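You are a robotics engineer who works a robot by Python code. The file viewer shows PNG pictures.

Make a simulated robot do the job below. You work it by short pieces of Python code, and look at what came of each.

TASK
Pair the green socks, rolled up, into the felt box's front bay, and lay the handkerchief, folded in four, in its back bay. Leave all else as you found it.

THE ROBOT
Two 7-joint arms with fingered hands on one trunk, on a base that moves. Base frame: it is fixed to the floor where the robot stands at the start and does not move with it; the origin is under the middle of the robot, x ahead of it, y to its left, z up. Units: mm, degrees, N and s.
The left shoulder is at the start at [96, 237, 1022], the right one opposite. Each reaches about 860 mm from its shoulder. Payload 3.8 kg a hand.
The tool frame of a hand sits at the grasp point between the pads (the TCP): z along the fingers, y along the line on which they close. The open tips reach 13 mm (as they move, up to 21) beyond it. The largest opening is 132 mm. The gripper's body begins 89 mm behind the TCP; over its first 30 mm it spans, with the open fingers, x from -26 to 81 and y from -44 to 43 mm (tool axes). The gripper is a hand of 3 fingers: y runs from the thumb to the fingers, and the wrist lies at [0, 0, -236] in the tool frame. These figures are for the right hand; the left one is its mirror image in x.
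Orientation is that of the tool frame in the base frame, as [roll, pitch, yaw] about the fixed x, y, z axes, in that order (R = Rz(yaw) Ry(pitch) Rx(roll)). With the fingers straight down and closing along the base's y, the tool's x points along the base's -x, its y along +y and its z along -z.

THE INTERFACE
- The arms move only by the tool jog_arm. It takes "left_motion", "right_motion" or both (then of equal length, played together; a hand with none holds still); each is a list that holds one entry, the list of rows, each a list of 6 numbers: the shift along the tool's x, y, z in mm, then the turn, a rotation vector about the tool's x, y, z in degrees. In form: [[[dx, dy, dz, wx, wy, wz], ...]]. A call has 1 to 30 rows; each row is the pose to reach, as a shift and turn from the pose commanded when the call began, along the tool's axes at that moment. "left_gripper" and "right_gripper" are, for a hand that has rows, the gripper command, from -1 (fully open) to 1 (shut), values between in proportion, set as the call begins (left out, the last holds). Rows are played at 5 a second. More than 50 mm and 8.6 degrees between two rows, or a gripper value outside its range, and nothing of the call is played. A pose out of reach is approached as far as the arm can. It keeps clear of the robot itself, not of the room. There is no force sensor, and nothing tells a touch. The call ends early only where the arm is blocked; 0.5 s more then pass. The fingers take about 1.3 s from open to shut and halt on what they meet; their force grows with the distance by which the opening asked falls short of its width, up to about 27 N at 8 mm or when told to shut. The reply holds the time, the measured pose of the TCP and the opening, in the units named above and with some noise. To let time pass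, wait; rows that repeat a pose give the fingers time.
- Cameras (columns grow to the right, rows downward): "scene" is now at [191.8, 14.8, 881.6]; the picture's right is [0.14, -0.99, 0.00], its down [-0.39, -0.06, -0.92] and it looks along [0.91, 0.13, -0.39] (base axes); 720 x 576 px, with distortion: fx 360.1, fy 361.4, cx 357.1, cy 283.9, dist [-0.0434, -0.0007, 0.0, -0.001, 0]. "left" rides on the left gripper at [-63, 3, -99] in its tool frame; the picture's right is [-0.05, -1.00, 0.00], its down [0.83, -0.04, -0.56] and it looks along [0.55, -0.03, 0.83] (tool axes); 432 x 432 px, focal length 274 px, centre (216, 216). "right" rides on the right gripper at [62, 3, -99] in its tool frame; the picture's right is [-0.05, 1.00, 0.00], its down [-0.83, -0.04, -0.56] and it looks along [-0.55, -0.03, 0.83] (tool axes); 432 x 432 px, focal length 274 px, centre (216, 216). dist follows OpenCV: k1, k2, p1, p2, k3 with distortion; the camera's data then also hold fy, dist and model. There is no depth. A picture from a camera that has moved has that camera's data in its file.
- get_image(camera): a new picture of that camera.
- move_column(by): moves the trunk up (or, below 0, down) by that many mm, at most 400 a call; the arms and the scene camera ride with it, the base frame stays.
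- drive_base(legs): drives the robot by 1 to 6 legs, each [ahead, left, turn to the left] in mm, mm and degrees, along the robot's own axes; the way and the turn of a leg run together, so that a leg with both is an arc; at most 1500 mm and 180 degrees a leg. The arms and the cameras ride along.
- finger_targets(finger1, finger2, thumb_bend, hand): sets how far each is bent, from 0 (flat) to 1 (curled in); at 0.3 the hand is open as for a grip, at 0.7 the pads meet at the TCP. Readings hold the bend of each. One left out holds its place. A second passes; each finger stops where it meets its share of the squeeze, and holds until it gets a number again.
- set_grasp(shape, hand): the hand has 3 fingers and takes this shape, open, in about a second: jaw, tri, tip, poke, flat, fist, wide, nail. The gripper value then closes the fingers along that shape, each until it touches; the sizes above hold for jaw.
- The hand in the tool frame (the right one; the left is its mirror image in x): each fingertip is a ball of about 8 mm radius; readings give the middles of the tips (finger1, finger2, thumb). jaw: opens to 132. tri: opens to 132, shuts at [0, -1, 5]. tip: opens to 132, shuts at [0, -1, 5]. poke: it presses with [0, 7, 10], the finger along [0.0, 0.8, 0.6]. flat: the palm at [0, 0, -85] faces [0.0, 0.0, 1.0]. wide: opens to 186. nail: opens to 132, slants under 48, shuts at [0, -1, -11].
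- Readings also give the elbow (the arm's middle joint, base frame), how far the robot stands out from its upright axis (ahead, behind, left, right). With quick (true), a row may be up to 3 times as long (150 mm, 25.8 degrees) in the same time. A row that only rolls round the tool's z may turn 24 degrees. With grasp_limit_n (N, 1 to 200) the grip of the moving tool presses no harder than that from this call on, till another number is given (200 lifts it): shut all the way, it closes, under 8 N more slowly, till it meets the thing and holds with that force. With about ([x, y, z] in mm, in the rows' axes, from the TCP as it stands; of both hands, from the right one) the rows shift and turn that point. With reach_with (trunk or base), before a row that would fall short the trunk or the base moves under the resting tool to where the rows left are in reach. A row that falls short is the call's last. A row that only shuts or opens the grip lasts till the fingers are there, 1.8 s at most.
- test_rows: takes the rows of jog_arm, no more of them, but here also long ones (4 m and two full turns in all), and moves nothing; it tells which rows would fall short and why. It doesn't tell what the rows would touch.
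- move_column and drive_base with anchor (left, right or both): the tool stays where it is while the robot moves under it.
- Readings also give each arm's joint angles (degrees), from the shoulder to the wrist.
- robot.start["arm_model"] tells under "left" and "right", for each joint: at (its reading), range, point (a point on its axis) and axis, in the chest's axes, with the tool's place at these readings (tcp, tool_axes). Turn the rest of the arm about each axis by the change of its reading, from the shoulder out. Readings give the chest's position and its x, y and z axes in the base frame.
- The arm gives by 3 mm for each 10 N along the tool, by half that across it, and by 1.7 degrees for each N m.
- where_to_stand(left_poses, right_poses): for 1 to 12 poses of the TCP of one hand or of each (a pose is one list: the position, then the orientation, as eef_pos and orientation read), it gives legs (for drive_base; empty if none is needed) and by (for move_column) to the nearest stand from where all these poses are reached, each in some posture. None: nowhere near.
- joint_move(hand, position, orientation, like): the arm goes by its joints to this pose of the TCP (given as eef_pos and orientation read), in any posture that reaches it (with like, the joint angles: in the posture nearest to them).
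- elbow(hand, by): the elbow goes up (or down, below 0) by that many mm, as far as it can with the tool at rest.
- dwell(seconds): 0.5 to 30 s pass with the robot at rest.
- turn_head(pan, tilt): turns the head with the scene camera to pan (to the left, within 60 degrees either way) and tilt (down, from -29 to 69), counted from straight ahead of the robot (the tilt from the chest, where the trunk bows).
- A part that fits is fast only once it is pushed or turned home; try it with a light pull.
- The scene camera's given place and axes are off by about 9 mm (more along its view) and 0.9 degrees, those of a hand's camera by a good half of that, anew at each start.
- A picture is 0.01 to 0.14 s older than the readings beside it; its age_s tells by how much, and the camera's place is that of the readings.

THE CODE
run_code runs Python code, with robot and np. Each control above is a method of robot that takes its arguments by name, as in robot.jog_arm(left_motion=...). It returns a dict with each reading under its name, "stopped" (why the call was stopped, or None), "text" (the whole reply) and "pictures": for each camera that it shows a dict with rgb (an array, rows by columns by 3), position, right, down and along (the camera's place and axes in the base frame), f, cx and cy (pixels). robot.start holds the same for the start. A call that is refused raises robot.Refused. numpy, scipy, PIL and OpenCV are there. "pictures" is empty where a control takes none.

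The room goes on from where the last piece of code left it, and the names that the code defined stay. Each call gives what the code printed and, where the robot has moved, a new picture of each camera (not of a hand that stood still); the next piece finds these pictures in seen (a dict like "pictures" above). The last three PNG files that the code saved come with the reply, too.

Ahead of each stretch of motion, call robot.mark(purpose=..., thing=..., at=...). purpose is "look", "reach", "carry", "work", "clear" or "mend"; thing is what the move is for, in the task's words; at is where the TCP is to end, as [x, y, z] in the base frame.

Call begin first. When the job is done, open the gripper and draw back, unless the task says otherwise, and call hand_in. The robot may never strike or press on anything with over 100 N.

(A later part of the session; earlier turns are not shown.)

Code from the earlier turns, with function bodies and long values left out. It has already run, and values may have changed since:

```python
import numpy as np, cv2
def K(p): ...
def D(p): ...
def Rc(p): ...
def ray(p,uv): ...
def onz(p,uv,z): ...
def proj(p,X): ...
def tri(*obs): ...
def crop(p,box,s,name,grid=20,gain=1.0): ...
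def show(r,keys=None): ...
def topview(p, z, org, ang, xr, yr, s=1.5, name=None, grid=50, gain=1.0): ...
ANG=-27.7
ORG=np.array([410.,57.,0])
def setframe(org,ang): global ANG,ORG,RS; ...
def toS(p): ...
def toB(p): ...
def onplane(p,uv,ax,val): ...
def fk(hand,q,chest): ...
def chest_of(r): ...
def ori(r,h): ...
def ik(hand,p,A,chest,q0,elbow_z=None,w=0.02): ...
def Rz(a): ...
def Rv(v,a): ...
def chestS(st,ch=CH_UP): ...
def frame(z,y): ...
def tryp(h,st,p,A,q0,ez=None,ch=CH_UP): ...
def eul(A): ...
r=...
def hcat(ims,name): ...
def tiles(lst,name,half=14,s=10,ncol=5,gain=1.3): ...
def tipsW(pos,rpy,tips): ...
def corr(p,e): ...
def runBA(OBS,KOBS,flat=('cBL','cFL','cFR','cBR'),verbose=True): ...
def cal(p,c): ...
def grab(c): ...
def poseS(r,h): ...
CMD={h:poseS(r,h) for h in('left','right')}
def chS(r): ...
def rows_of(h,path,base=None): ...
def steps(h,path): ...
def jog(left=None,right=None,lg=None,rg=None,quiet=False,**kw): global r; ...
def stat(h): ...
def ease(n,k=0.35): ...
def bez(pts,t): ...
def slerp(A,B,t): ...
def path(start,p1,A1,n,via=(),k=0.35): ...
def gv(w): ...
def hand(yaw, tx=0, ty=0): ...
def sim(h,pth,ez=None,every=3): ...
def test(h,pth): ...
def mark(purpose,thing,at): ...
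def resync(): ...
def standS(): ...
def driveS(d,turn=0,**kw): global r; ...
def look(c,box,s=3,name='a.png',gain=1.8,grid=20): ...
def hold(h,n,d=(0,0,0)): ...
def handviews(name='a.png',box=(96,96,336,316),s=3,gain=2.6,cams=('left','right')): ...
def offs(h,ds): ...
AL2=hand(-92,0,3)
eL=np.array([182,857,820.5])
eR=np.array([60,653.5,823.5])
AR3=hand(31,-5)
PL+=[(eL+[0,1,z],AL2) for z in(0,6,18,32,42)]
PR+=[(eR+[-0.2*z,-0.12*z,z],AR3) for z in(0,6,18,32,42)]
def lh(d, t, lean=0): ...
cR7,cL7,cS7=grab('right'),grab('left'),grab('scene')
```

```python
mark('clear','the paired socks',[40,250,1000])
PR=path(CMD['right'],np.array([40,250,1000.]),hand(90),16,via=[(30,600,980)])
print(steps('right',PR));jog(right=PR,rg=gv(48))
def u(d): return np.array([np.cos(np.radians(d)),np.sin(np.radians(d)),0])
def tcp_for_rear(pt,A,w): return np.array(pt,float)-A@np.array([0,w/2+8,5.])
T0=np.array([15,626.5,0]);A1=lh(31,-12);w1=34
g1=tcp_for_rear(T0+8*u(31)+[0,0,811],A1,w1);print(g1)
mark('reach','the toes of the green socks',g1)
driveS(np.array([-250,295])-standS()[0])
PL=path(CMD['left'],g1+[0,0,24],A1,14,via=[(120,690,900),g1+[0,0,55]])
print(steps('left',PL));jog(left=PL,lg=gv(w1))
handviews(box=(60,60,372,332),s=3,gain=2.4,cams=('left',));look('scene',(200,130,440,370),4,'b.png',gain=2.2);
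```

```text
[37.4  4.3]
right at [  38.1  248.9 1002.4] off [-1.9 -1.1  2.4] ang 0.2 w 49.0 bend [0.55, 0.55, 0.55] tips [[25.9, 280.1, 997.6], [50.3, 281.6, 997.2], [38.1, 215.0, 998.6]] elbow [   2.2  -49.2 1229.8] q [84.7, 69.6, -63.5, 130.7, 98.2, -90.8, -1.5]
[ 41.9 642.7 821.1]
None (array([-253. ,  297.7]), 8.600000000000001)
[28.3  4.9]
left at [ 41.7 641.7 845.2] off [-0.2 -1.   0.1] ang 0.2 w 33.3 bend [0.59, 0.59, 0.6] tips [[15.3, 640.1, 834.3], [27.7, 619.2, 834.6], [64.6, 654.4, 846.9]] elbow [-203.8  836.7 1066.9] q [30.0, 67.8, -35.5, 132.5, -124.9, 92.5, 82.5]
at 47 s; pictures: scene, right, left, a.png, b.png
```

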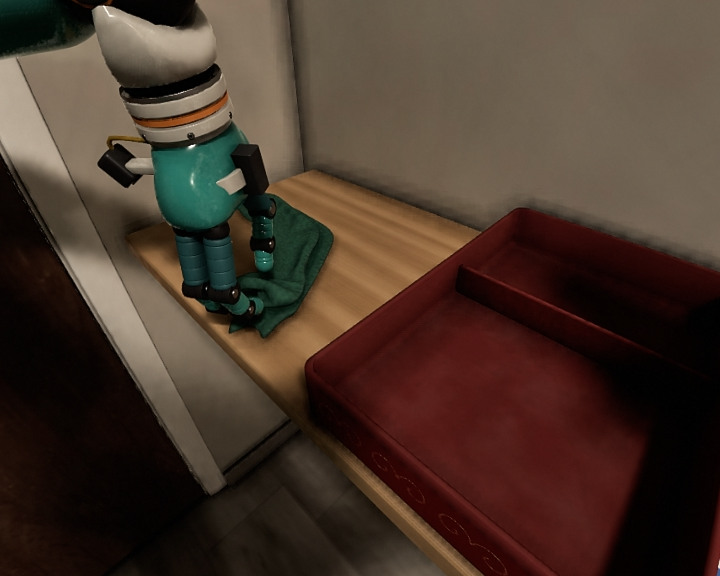

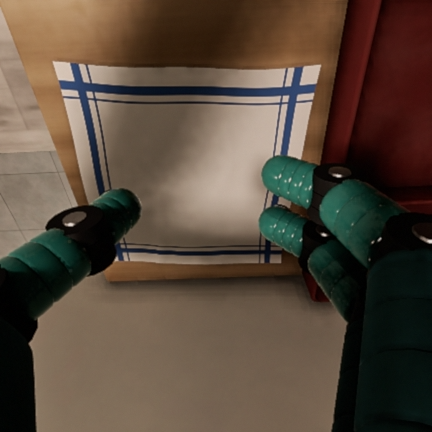

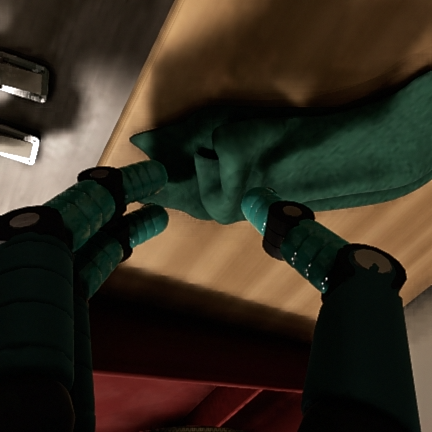

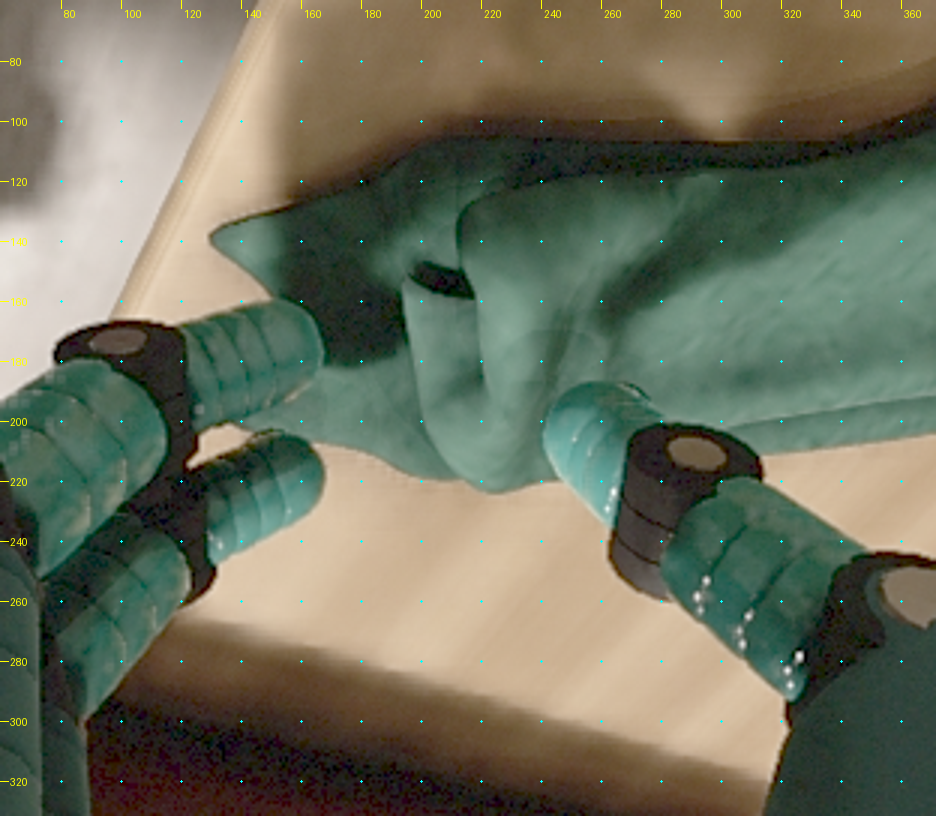

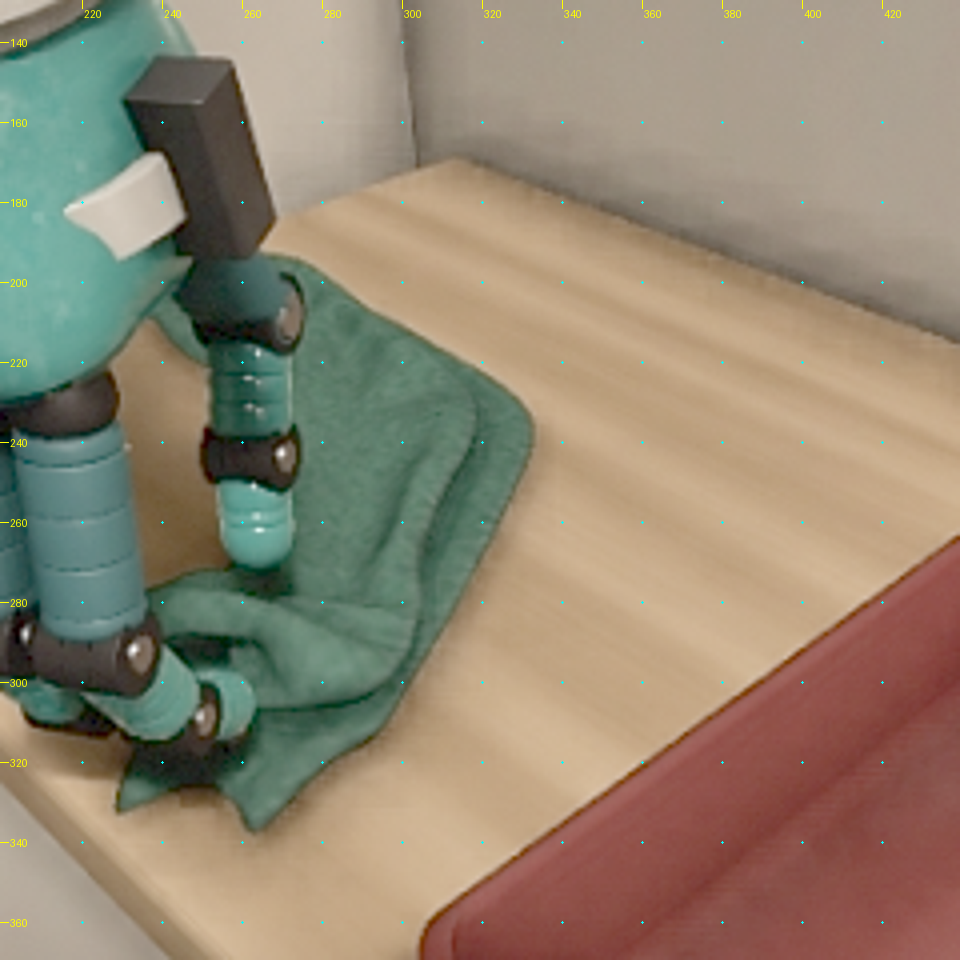

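```python
w1=42;A1=lh(31,-7)
g1=tcp_for_rear(T0+9*u(31)+[0,0,809.5],A1,w1);print(g1)
jog(left=path(CMD['left'],g1,A1,4,k=.8),lg=gv(w1))
def lview(box=(60,60,372,332),sbox=(200,170,400,370)):
    pl,ps=grab('left'),grab('scene')
    hcat([crop(pl,box,3,'a.png',gain=2.4),crop(ps,sbox,4,'a.png',gain=2.2)],'a.png');return pl,ps
lview();
```

```text
[ 46.9 645.6 818. ]
left at [ 46.2 643.3 819. ] off [-0.6 -2.3  1. ] ang 0.1 w 41.5 bend [0.57, 0.57, 0.57] tips [[15.8, 639.2, 811.0], [28.8, 617.7, 810.1], [71.8, 658.9, 818.5]] elbow [-195.9  830.3 1056.5] q [30.3, 65.4, -37.0, 125.5, -122.1, 90.7, 77.9]
at 48 s; pictures: scene, left, a.png
```

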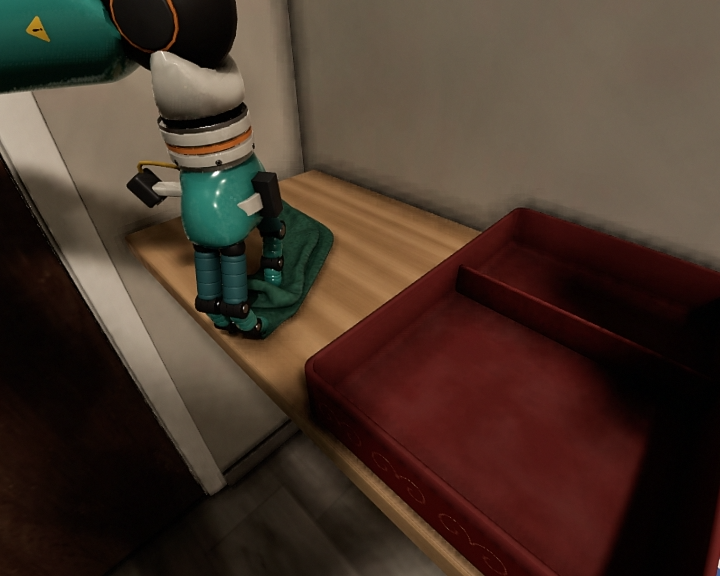

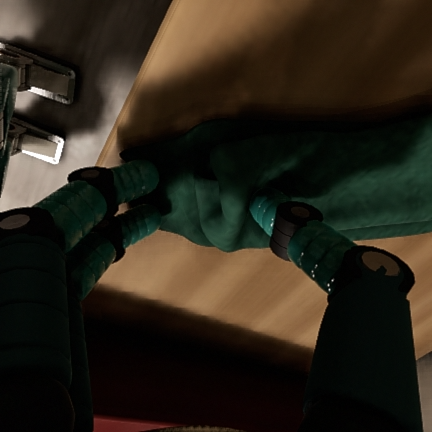

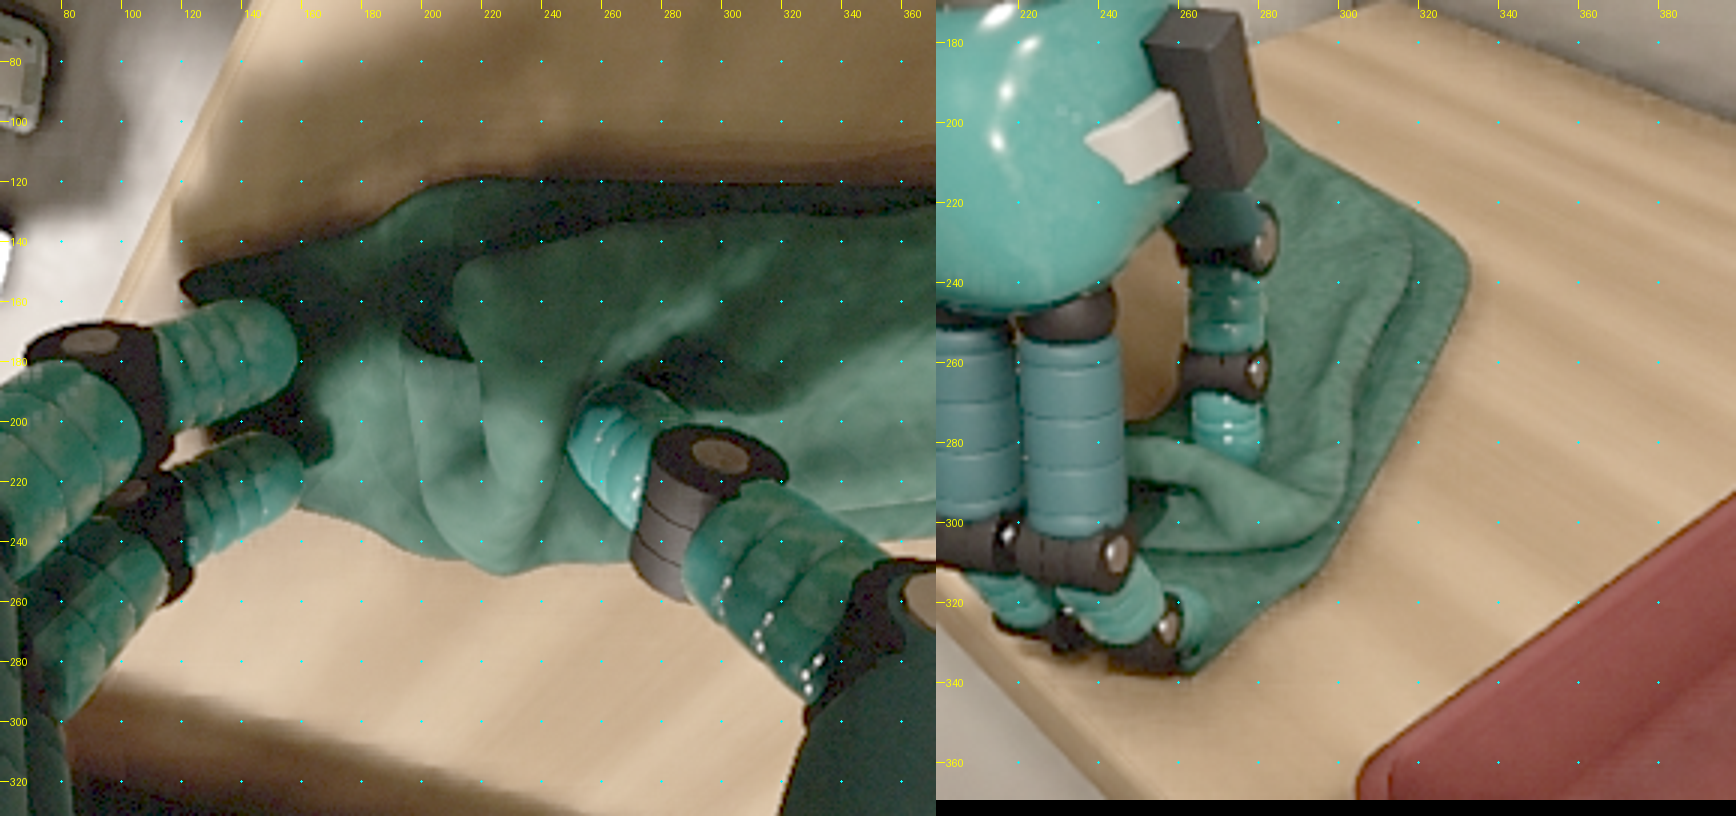

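```python
mark('work','roll up the green socks',g1+60*u(31))
c1=g1+8*u(31);c1[2]=813.5
PL=path(CMD['left'],c1,lh(31,-2),3,k=0);PL+=[PL[-1]]
jog(left=PL,lg=1,grasp_limit_n=12)
lview();
```

```text
left at [ 55.4 649.6 816.2] off [ 1.7 -0.2  2.7] ang 0.5 w 13.0 bend [0.66, 0.66, 0.66] tips [[37.3, 652.2, 809.8], [49.6, 631.5, 811.2], [69.4, 657.5, 813.2]] elbow [-189.9  826.2 1056.1] q [32.3, 64.4, -36.6, 119.8, -116.8, 91.1, 73.7]
at 49 s; pictures: scene, left, a.png
```

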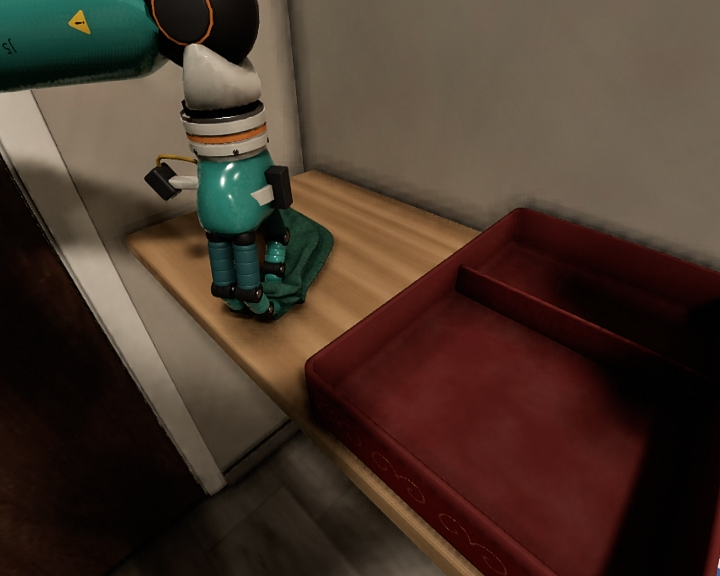

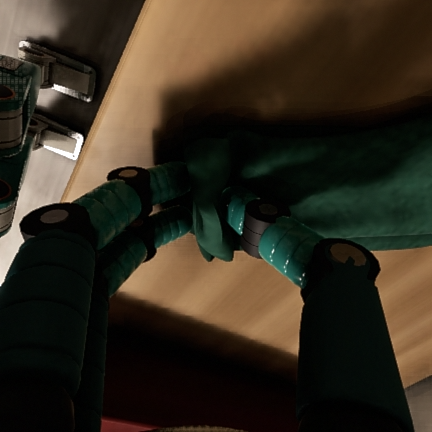

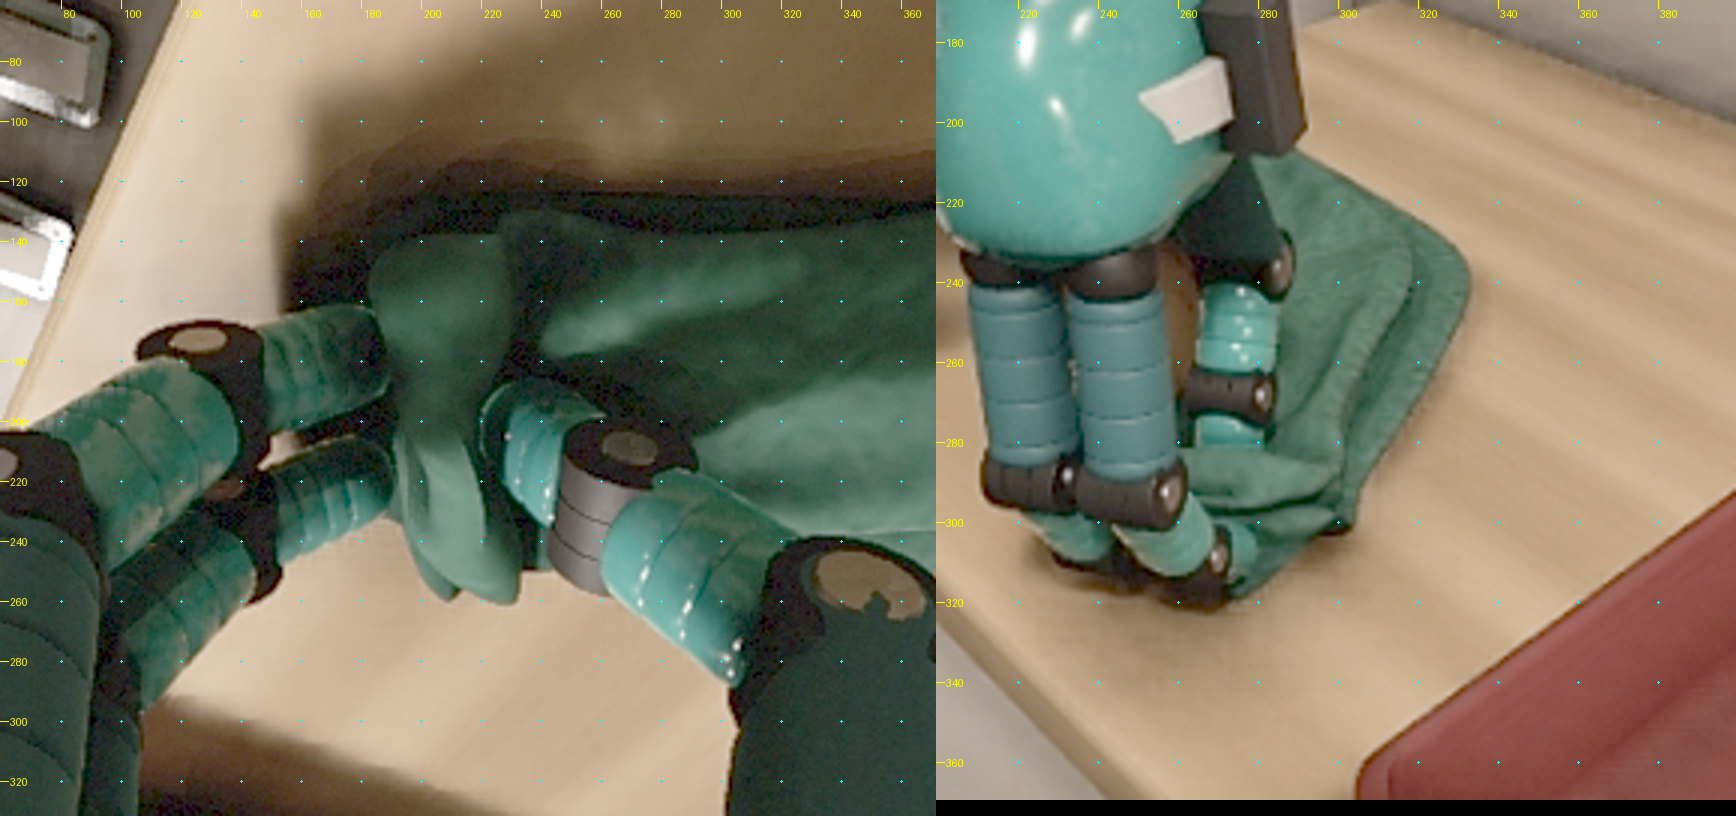

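```python
from scipy.interpolate import PchipInterpolator
def arc(O,keys,n,d0,d1=None,lat=None):
    # keys: (s,z,tilt) from origin O along heading d0; first key = present pose
    keys=np.array(keys,float);c=np.concatenate([[0],np.cumsum(np.linalg.norm(np.diff(keys*[1,1,1.0],axis=0),axis=1))]);c/=c[-1]
    f=PchipInterpolator(c,keys);out=[]
    for t in ease(n,.3):
        s,z,tl=f(t);d=d0 if d1 is None else d0+(d1-d0)*t
        p=np.array([O[0],O[1],0])+s*u(d0)+(0 if lat is None else lat*t)*u(d0+90);p[2]=z
        out.append((p,lh(d,tl)))
    return out
def s_of(p,O,d): return (np.array(p)-O)[:2]@u(d)[:2]
s0=s_of(CMD['left'][0],T0,31);print(s0)
PL=arc(T0,[(s0,813.5,-2),(s0+2,825,5),(58,837,18),(72,843,31),(87,841,42),(99,834,47)],10,31,lat=2)
print(steps('left',PL));test('left',PL);jog(left=PL)
lview();
```

```text
45.174491680572615
[7.8 6.6]
every row is in reach
left fingertips at the last pose, as now bent (base frame): [[806.0, 623.0, 834.0], [808.0, 599.0, 834.0], [822.0, 612.0, 819.0]]
left at [ 99.6 678.6 832.4] off [ 0.8 -0.6 -1.6] ang 0.4 w 0.5 bend [0.7, 0.7, 0.67] tips [[86.5, 684.3, 832.6], [98.7, 663.5, 833.4], [104.1, 681.9, 820.4]] elbow [ -40.5  743.  1082.1] q [64.0, 47.1, -62.5, 45.7, -74.3, 113.5, 33.9]
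at 52 s; pictures: scene, left, a.png
```

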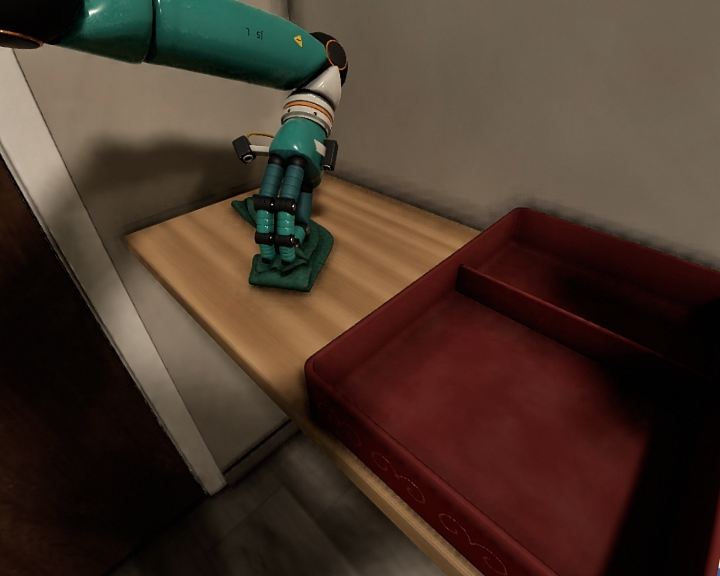

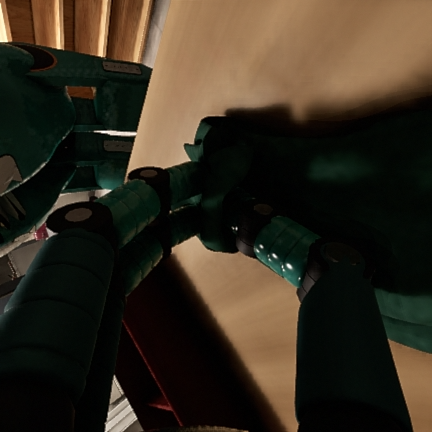

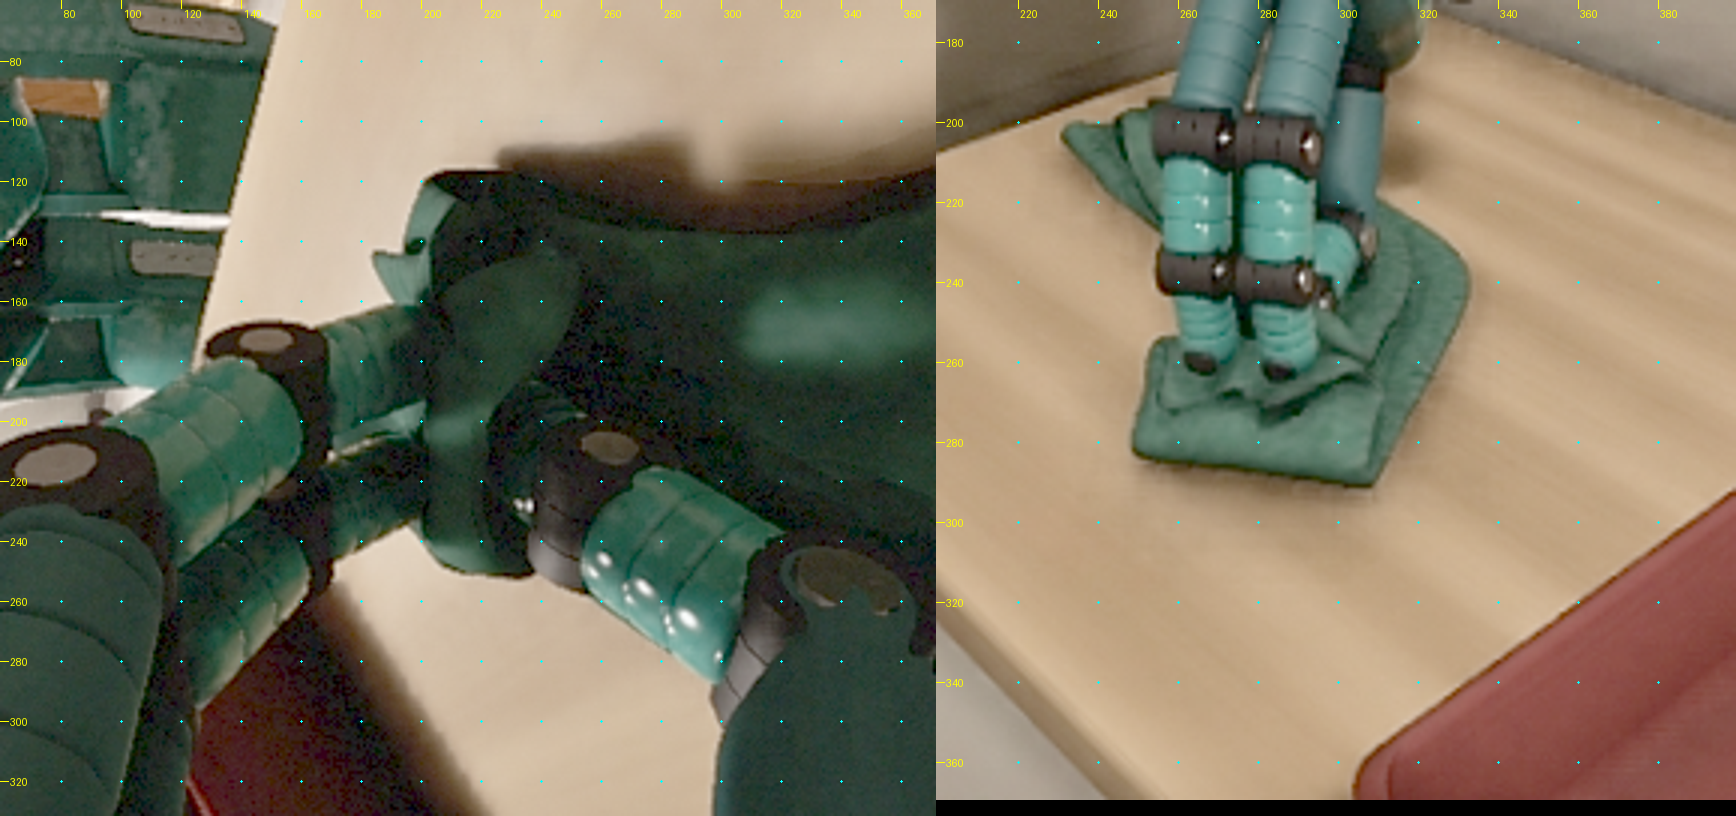

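```python
pl,ps=grab('left'),grab('scene')
def T(ps,uv,z): return toS(onz(ps,uv,z))
for uv in [(249,283),(308,291)]: X=T(ps,uv,803);print(X,s_of(X,T0,31))
X,e=tri((ps,(308,289)),(pl,(236,252)));print(toS(X),e)
topview(ps,808,ORG,ANG,(40,260),(600,920),3,'a.png',gain=2.2,grid=20);
```

```text
[ 62.  695.2 803. ] 75.69282549399361
[ 98.8 635.5 803. ] 76.42169295687897
[113.6 642.3 799.5] [8.8, 8.8]
at 52 s; pictures: a.png
```

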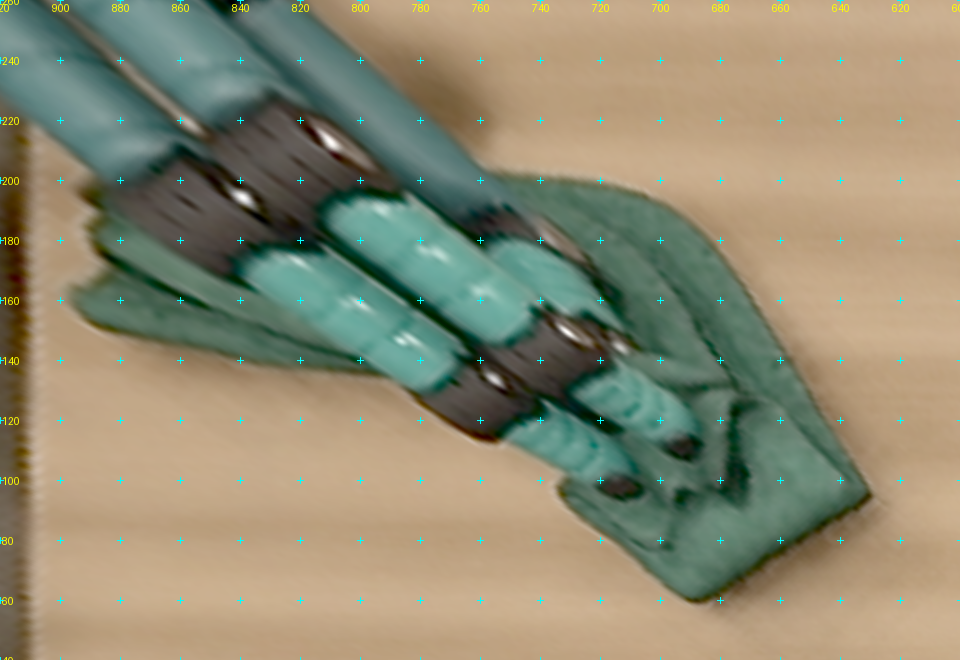

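```python
O=T0+2*u(121)
jog(left=arc(O,[(99,834,47),(104,832,44),(108,831,41)],2,31),quiet=True)
PL=arc(O,[(108,831,41),(116,838,38),(126,848,33),(130,862,25),(120,872,10),(104,868,-8)],11,31,36)
print(steps('left',PL));jog(left=PL,lg=gv(20))
lview();
```

```text
[8.4 6.9]
left at [104.2 678.6 867.6] off [ 1.1 -3.2 -0.4] ang 0.4 w 21.9 bend [0.64, 0.64, 0.63] tips [[83.2, 677.9, 860.9], [97.2, 658.1, 860.5], [119.7, 690.2, 865.8]] elbow [-154.2  845.7 1168.6] q [59.6, 78.2, -63.5, 116.8, -106.2, 76.1, 81.7]
at 56 s; pictures: scene, left, a.png
```

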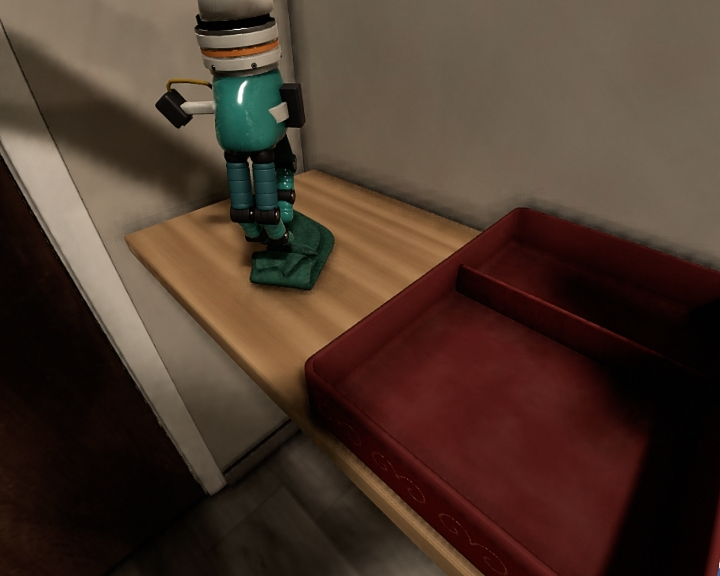

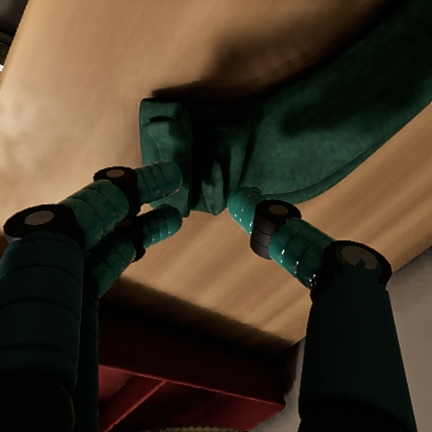

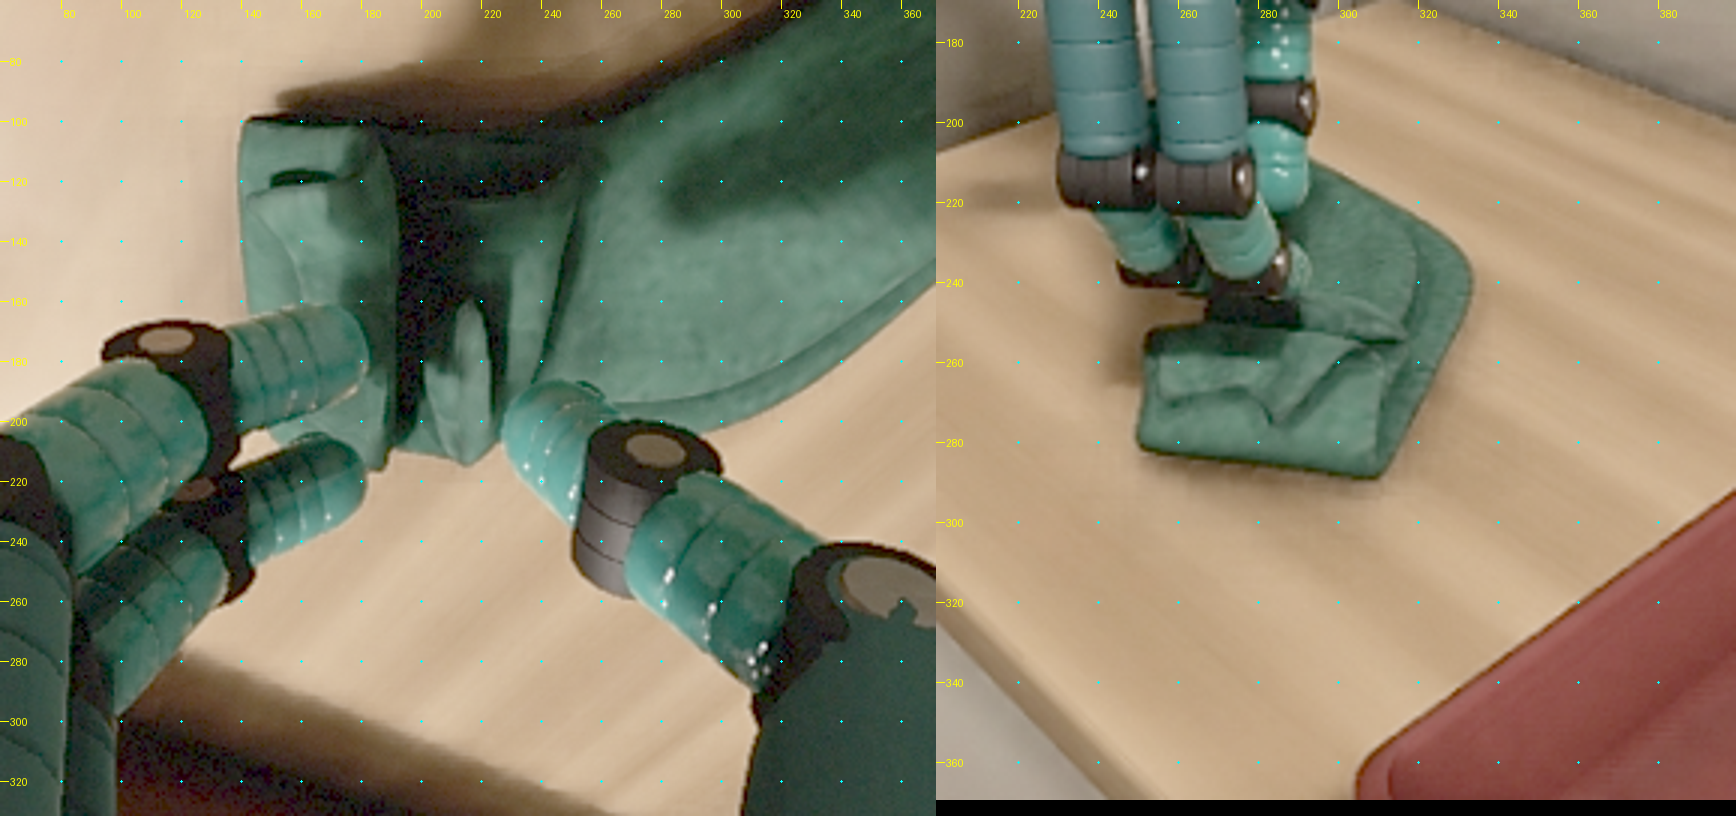

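```python
pl,ps=grab('left'),grab('scene')
def sview(ps_,z,O,d,sr,lr,name='a.png',s=4,gain=2.4):
    hcat([topview(p,z,toB([O[0],O[1],0]),ANG+d,sr,lr,s,gain=gain,grid=20) for p in ps_],name)
sview([pl,ps],815,T0,31,(50,240),(-70,110))
for a,b in [((252,252),(180,113)),((250,279),(142,100)),((284,275),(150,203)),((316,254),(215,213))]:
    X,e=tri((ps,a),(pl,b));X=toS(X);print(X,s_of(X,T0,31),s_of(X,T0,121),e)
crop(pl,(120,80,280,230),7,'b.png',gain=3);
```

```text
[ 77.8 704.8 832.4] 94.15831933737152 34.780616479362806 [0.5, 0.5]
[ 62.  693.5 808.9] 74.83807379372023 33.25121920767398 [1.3, 1.3]
[ 88.3 651.9 826.2] 75.87516388963748 -15.99642852229658 [5.9, 5.9]
[135.7 663.4 820.9] 122.4317959924182 -30.495589494036242 [0.2, 0.2]
at 56 s; pictures: a.png, b.png
```

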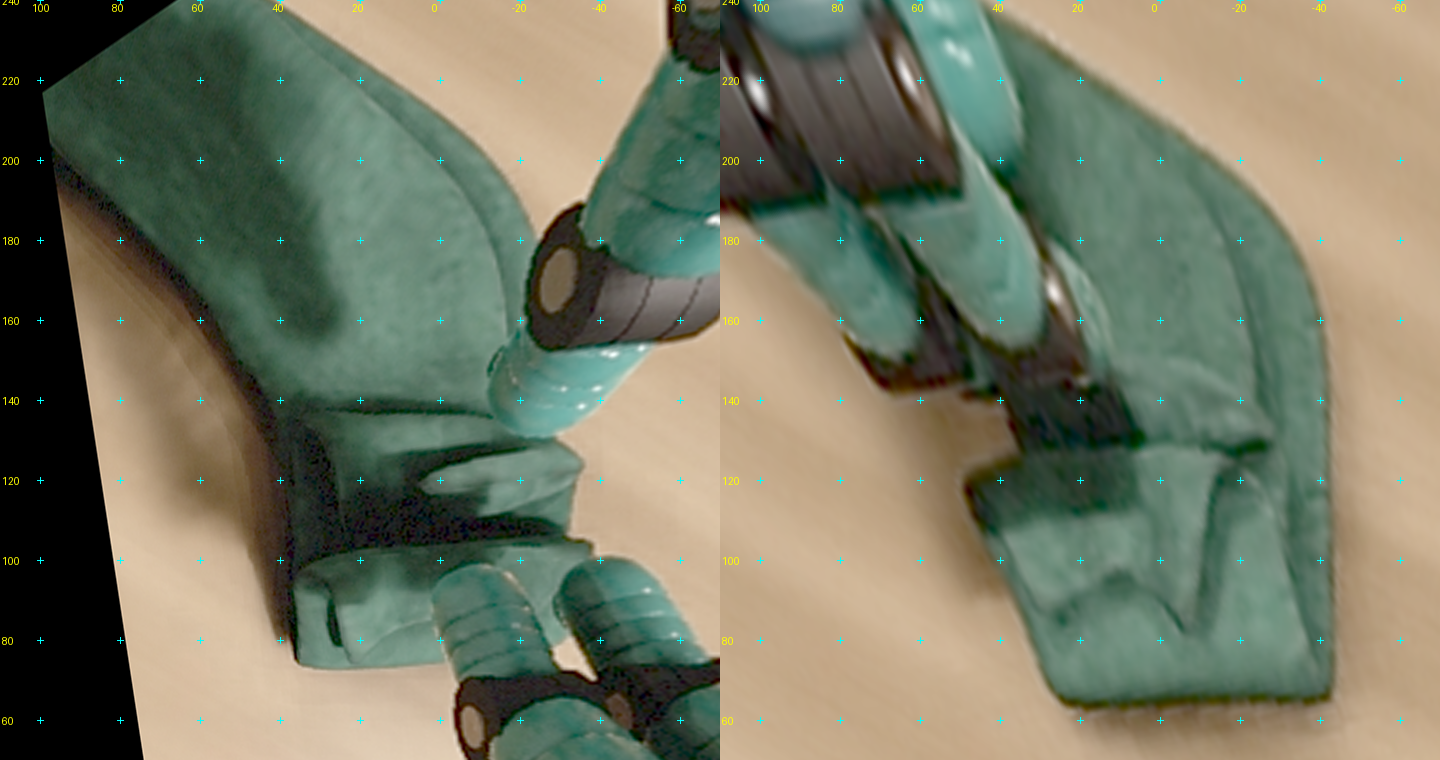

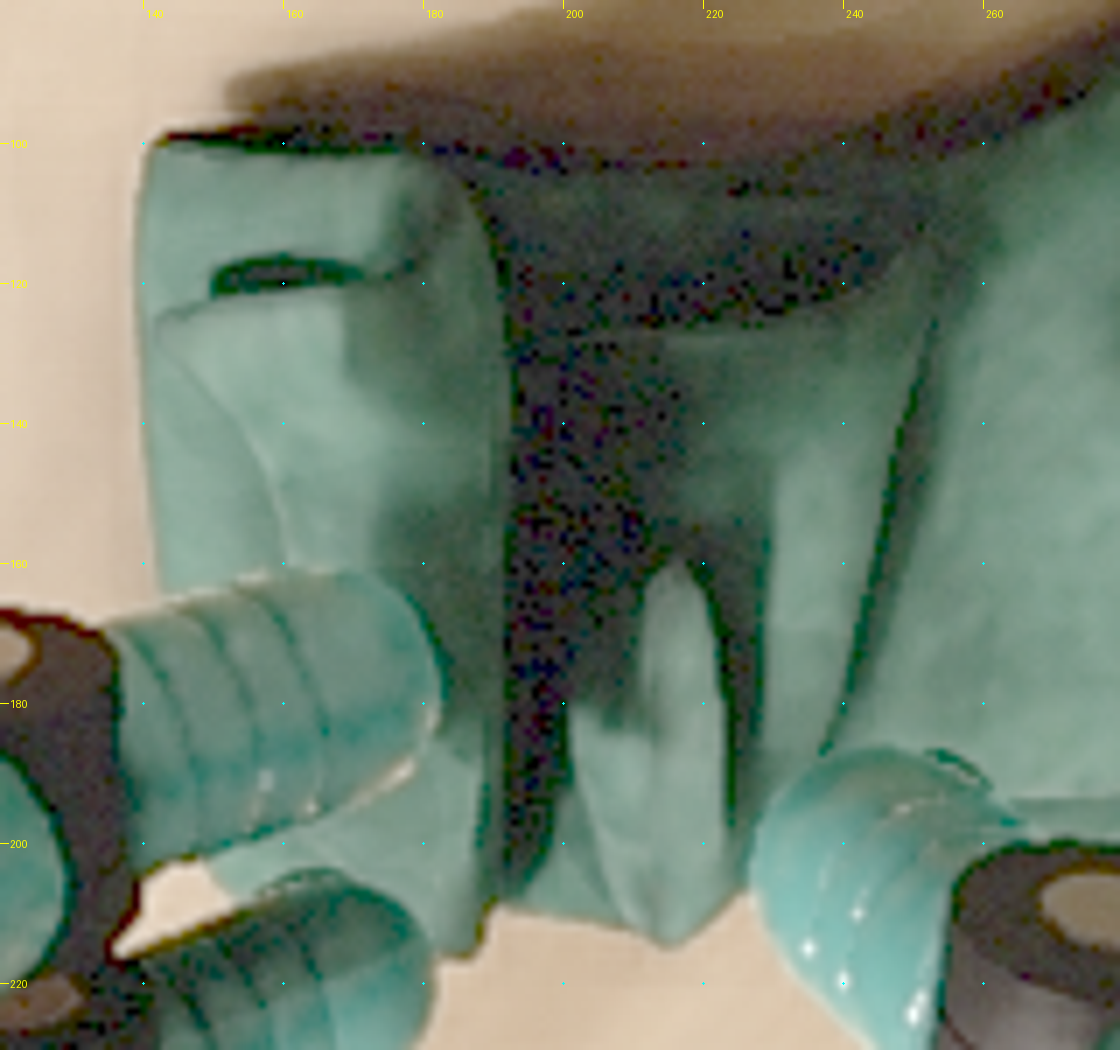

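```python
def tipz(w): return np.interp(w,[0,22,45,90,132],[5,5,4.6,5,5])
w=62;A=lh(31,-14)
g=tcp_for_rear(T0+61*u(31)+0*u(121)+[0,0,810],A,w);print(g,s_of(g,T0,31))
PL=path(CMD['left'],g,A,6,via=[g+[0,0,32]],k=.6)
jog(left=PL,lg=gv(w))
lview();
```

```text
[ 98.7 676.8 824.3] 97.63192384676555
left at [100.9 676.  824.2] off [ 2.2 -0.8 -0.1] ang 0.2 w 61.6 bend [0.51, 0.51, 0.51] tips [[63.5, 667.4, 810.3], [75.3, 646.8, 809.5], [135.2, 696.5, 830.5]] elbow [-158.1  839.5 1143.2] q [54.4, 76.0, -66.6, 120.2, -120.7, 71.8, 84.7]
at 57 s; pictures: scene, left, a.png
```

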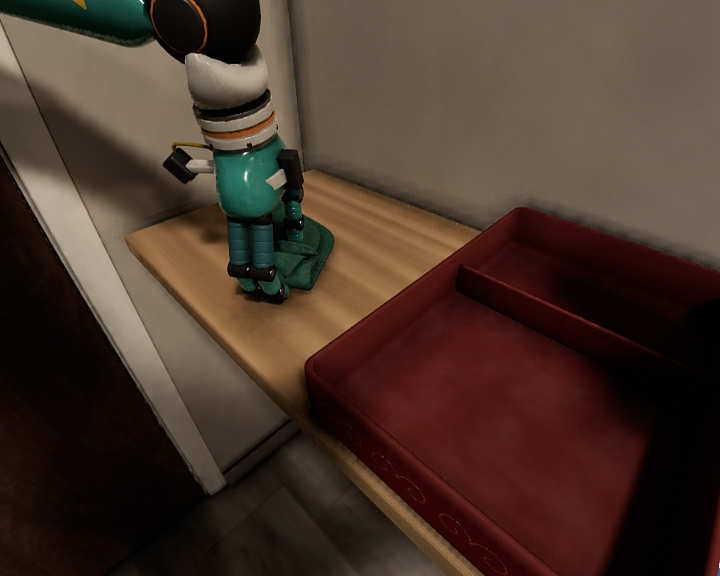

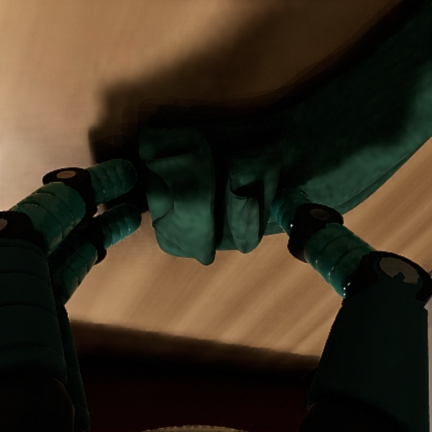

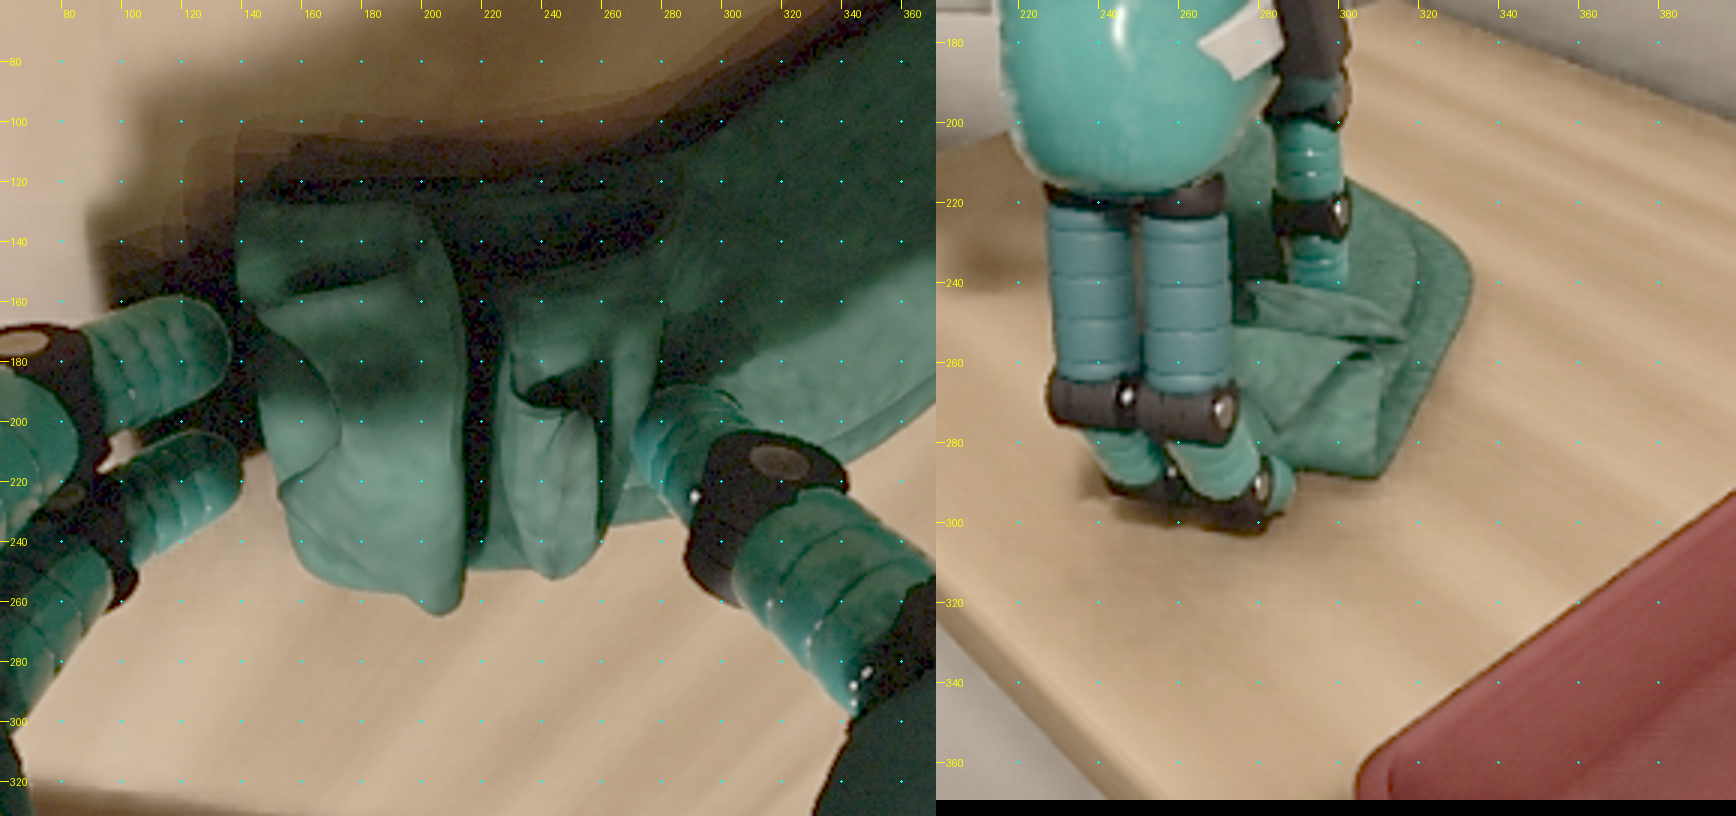

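```python
def pose2(O,d,f,t,lat=0,yaw=None):
    # fingers' tip f=(s,z), thumb tip t=(s,z) -> TCP pose, opening
    f=np.array(f,float);t=np.array(t,float);dd=np.linalg.norm(t-f)
    tl=np.degrees(np.arctan2(f[1]-t[1],t[0]-f[0]));w=dd-17
    A=lh(d if yaw is None else yaw,tl);m=(f+t)/2
    M=np.array([O[0],O[1],0])+m[0]*u(d)+lat*u(d+90);M[2]=m[1]
    return M-A@np.array([0,-.5,4.5]),A,w
def goto2(O,d,f,t,n=2,lat=0,yaw=None,w=None,**kw):
    p,A,w_=pose2(O,d,f,t,lat,yaw)
    jog(left=path(CMD['left'],p,A,n,k=0),lg=gv(w_ if w is None else w),quiet=True,**kw);tips2(O,d)
def tips2(O,d):
    p,A=poseS(r,'left');t=p+np.array(r['left_fingertips'])@A.T
    print('w',r['left_width'],'tips s,lat,z',[[round(s_of(x,O,d),1),round(s_of(x,O,d+90),1),round(x[2],1)] for x in t],'off',p-CMD['left'][0],'elbow',toS(r['left_elbow']))
goto2(T0,31,(72,810),(136,822))
goto2(T0,31,(87,817),(131,821))
lview();
```

```text
w 45.4 tips s,lat,z [[np.float64(73.8), np.float64(11.2), np.float64(809.8)], [np.float64(73.6), np.float64(-12.7), np.float64(809.8)], [np.float64(131.9), np.float64(-0.9), np.float64(822.1)]] off [ 0.3 -0.7 -0.5] elbow [-150.7  839.8 1144.6]
w 31.2 tips s,lat,z [[np.float64(85.4), np.float64(10.9), np.float64(817.6)], [np.float64(86.0), np.float64(-11.8), np.float64(817.9)], [np.float64(132.3), np.float64(0.4), np.float64(822.4)]] off [ 0.5 -0.1  1.1] elbow [-139.   836.5 1145.5]
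at 59 s; pictures: scene, left, a.png
```

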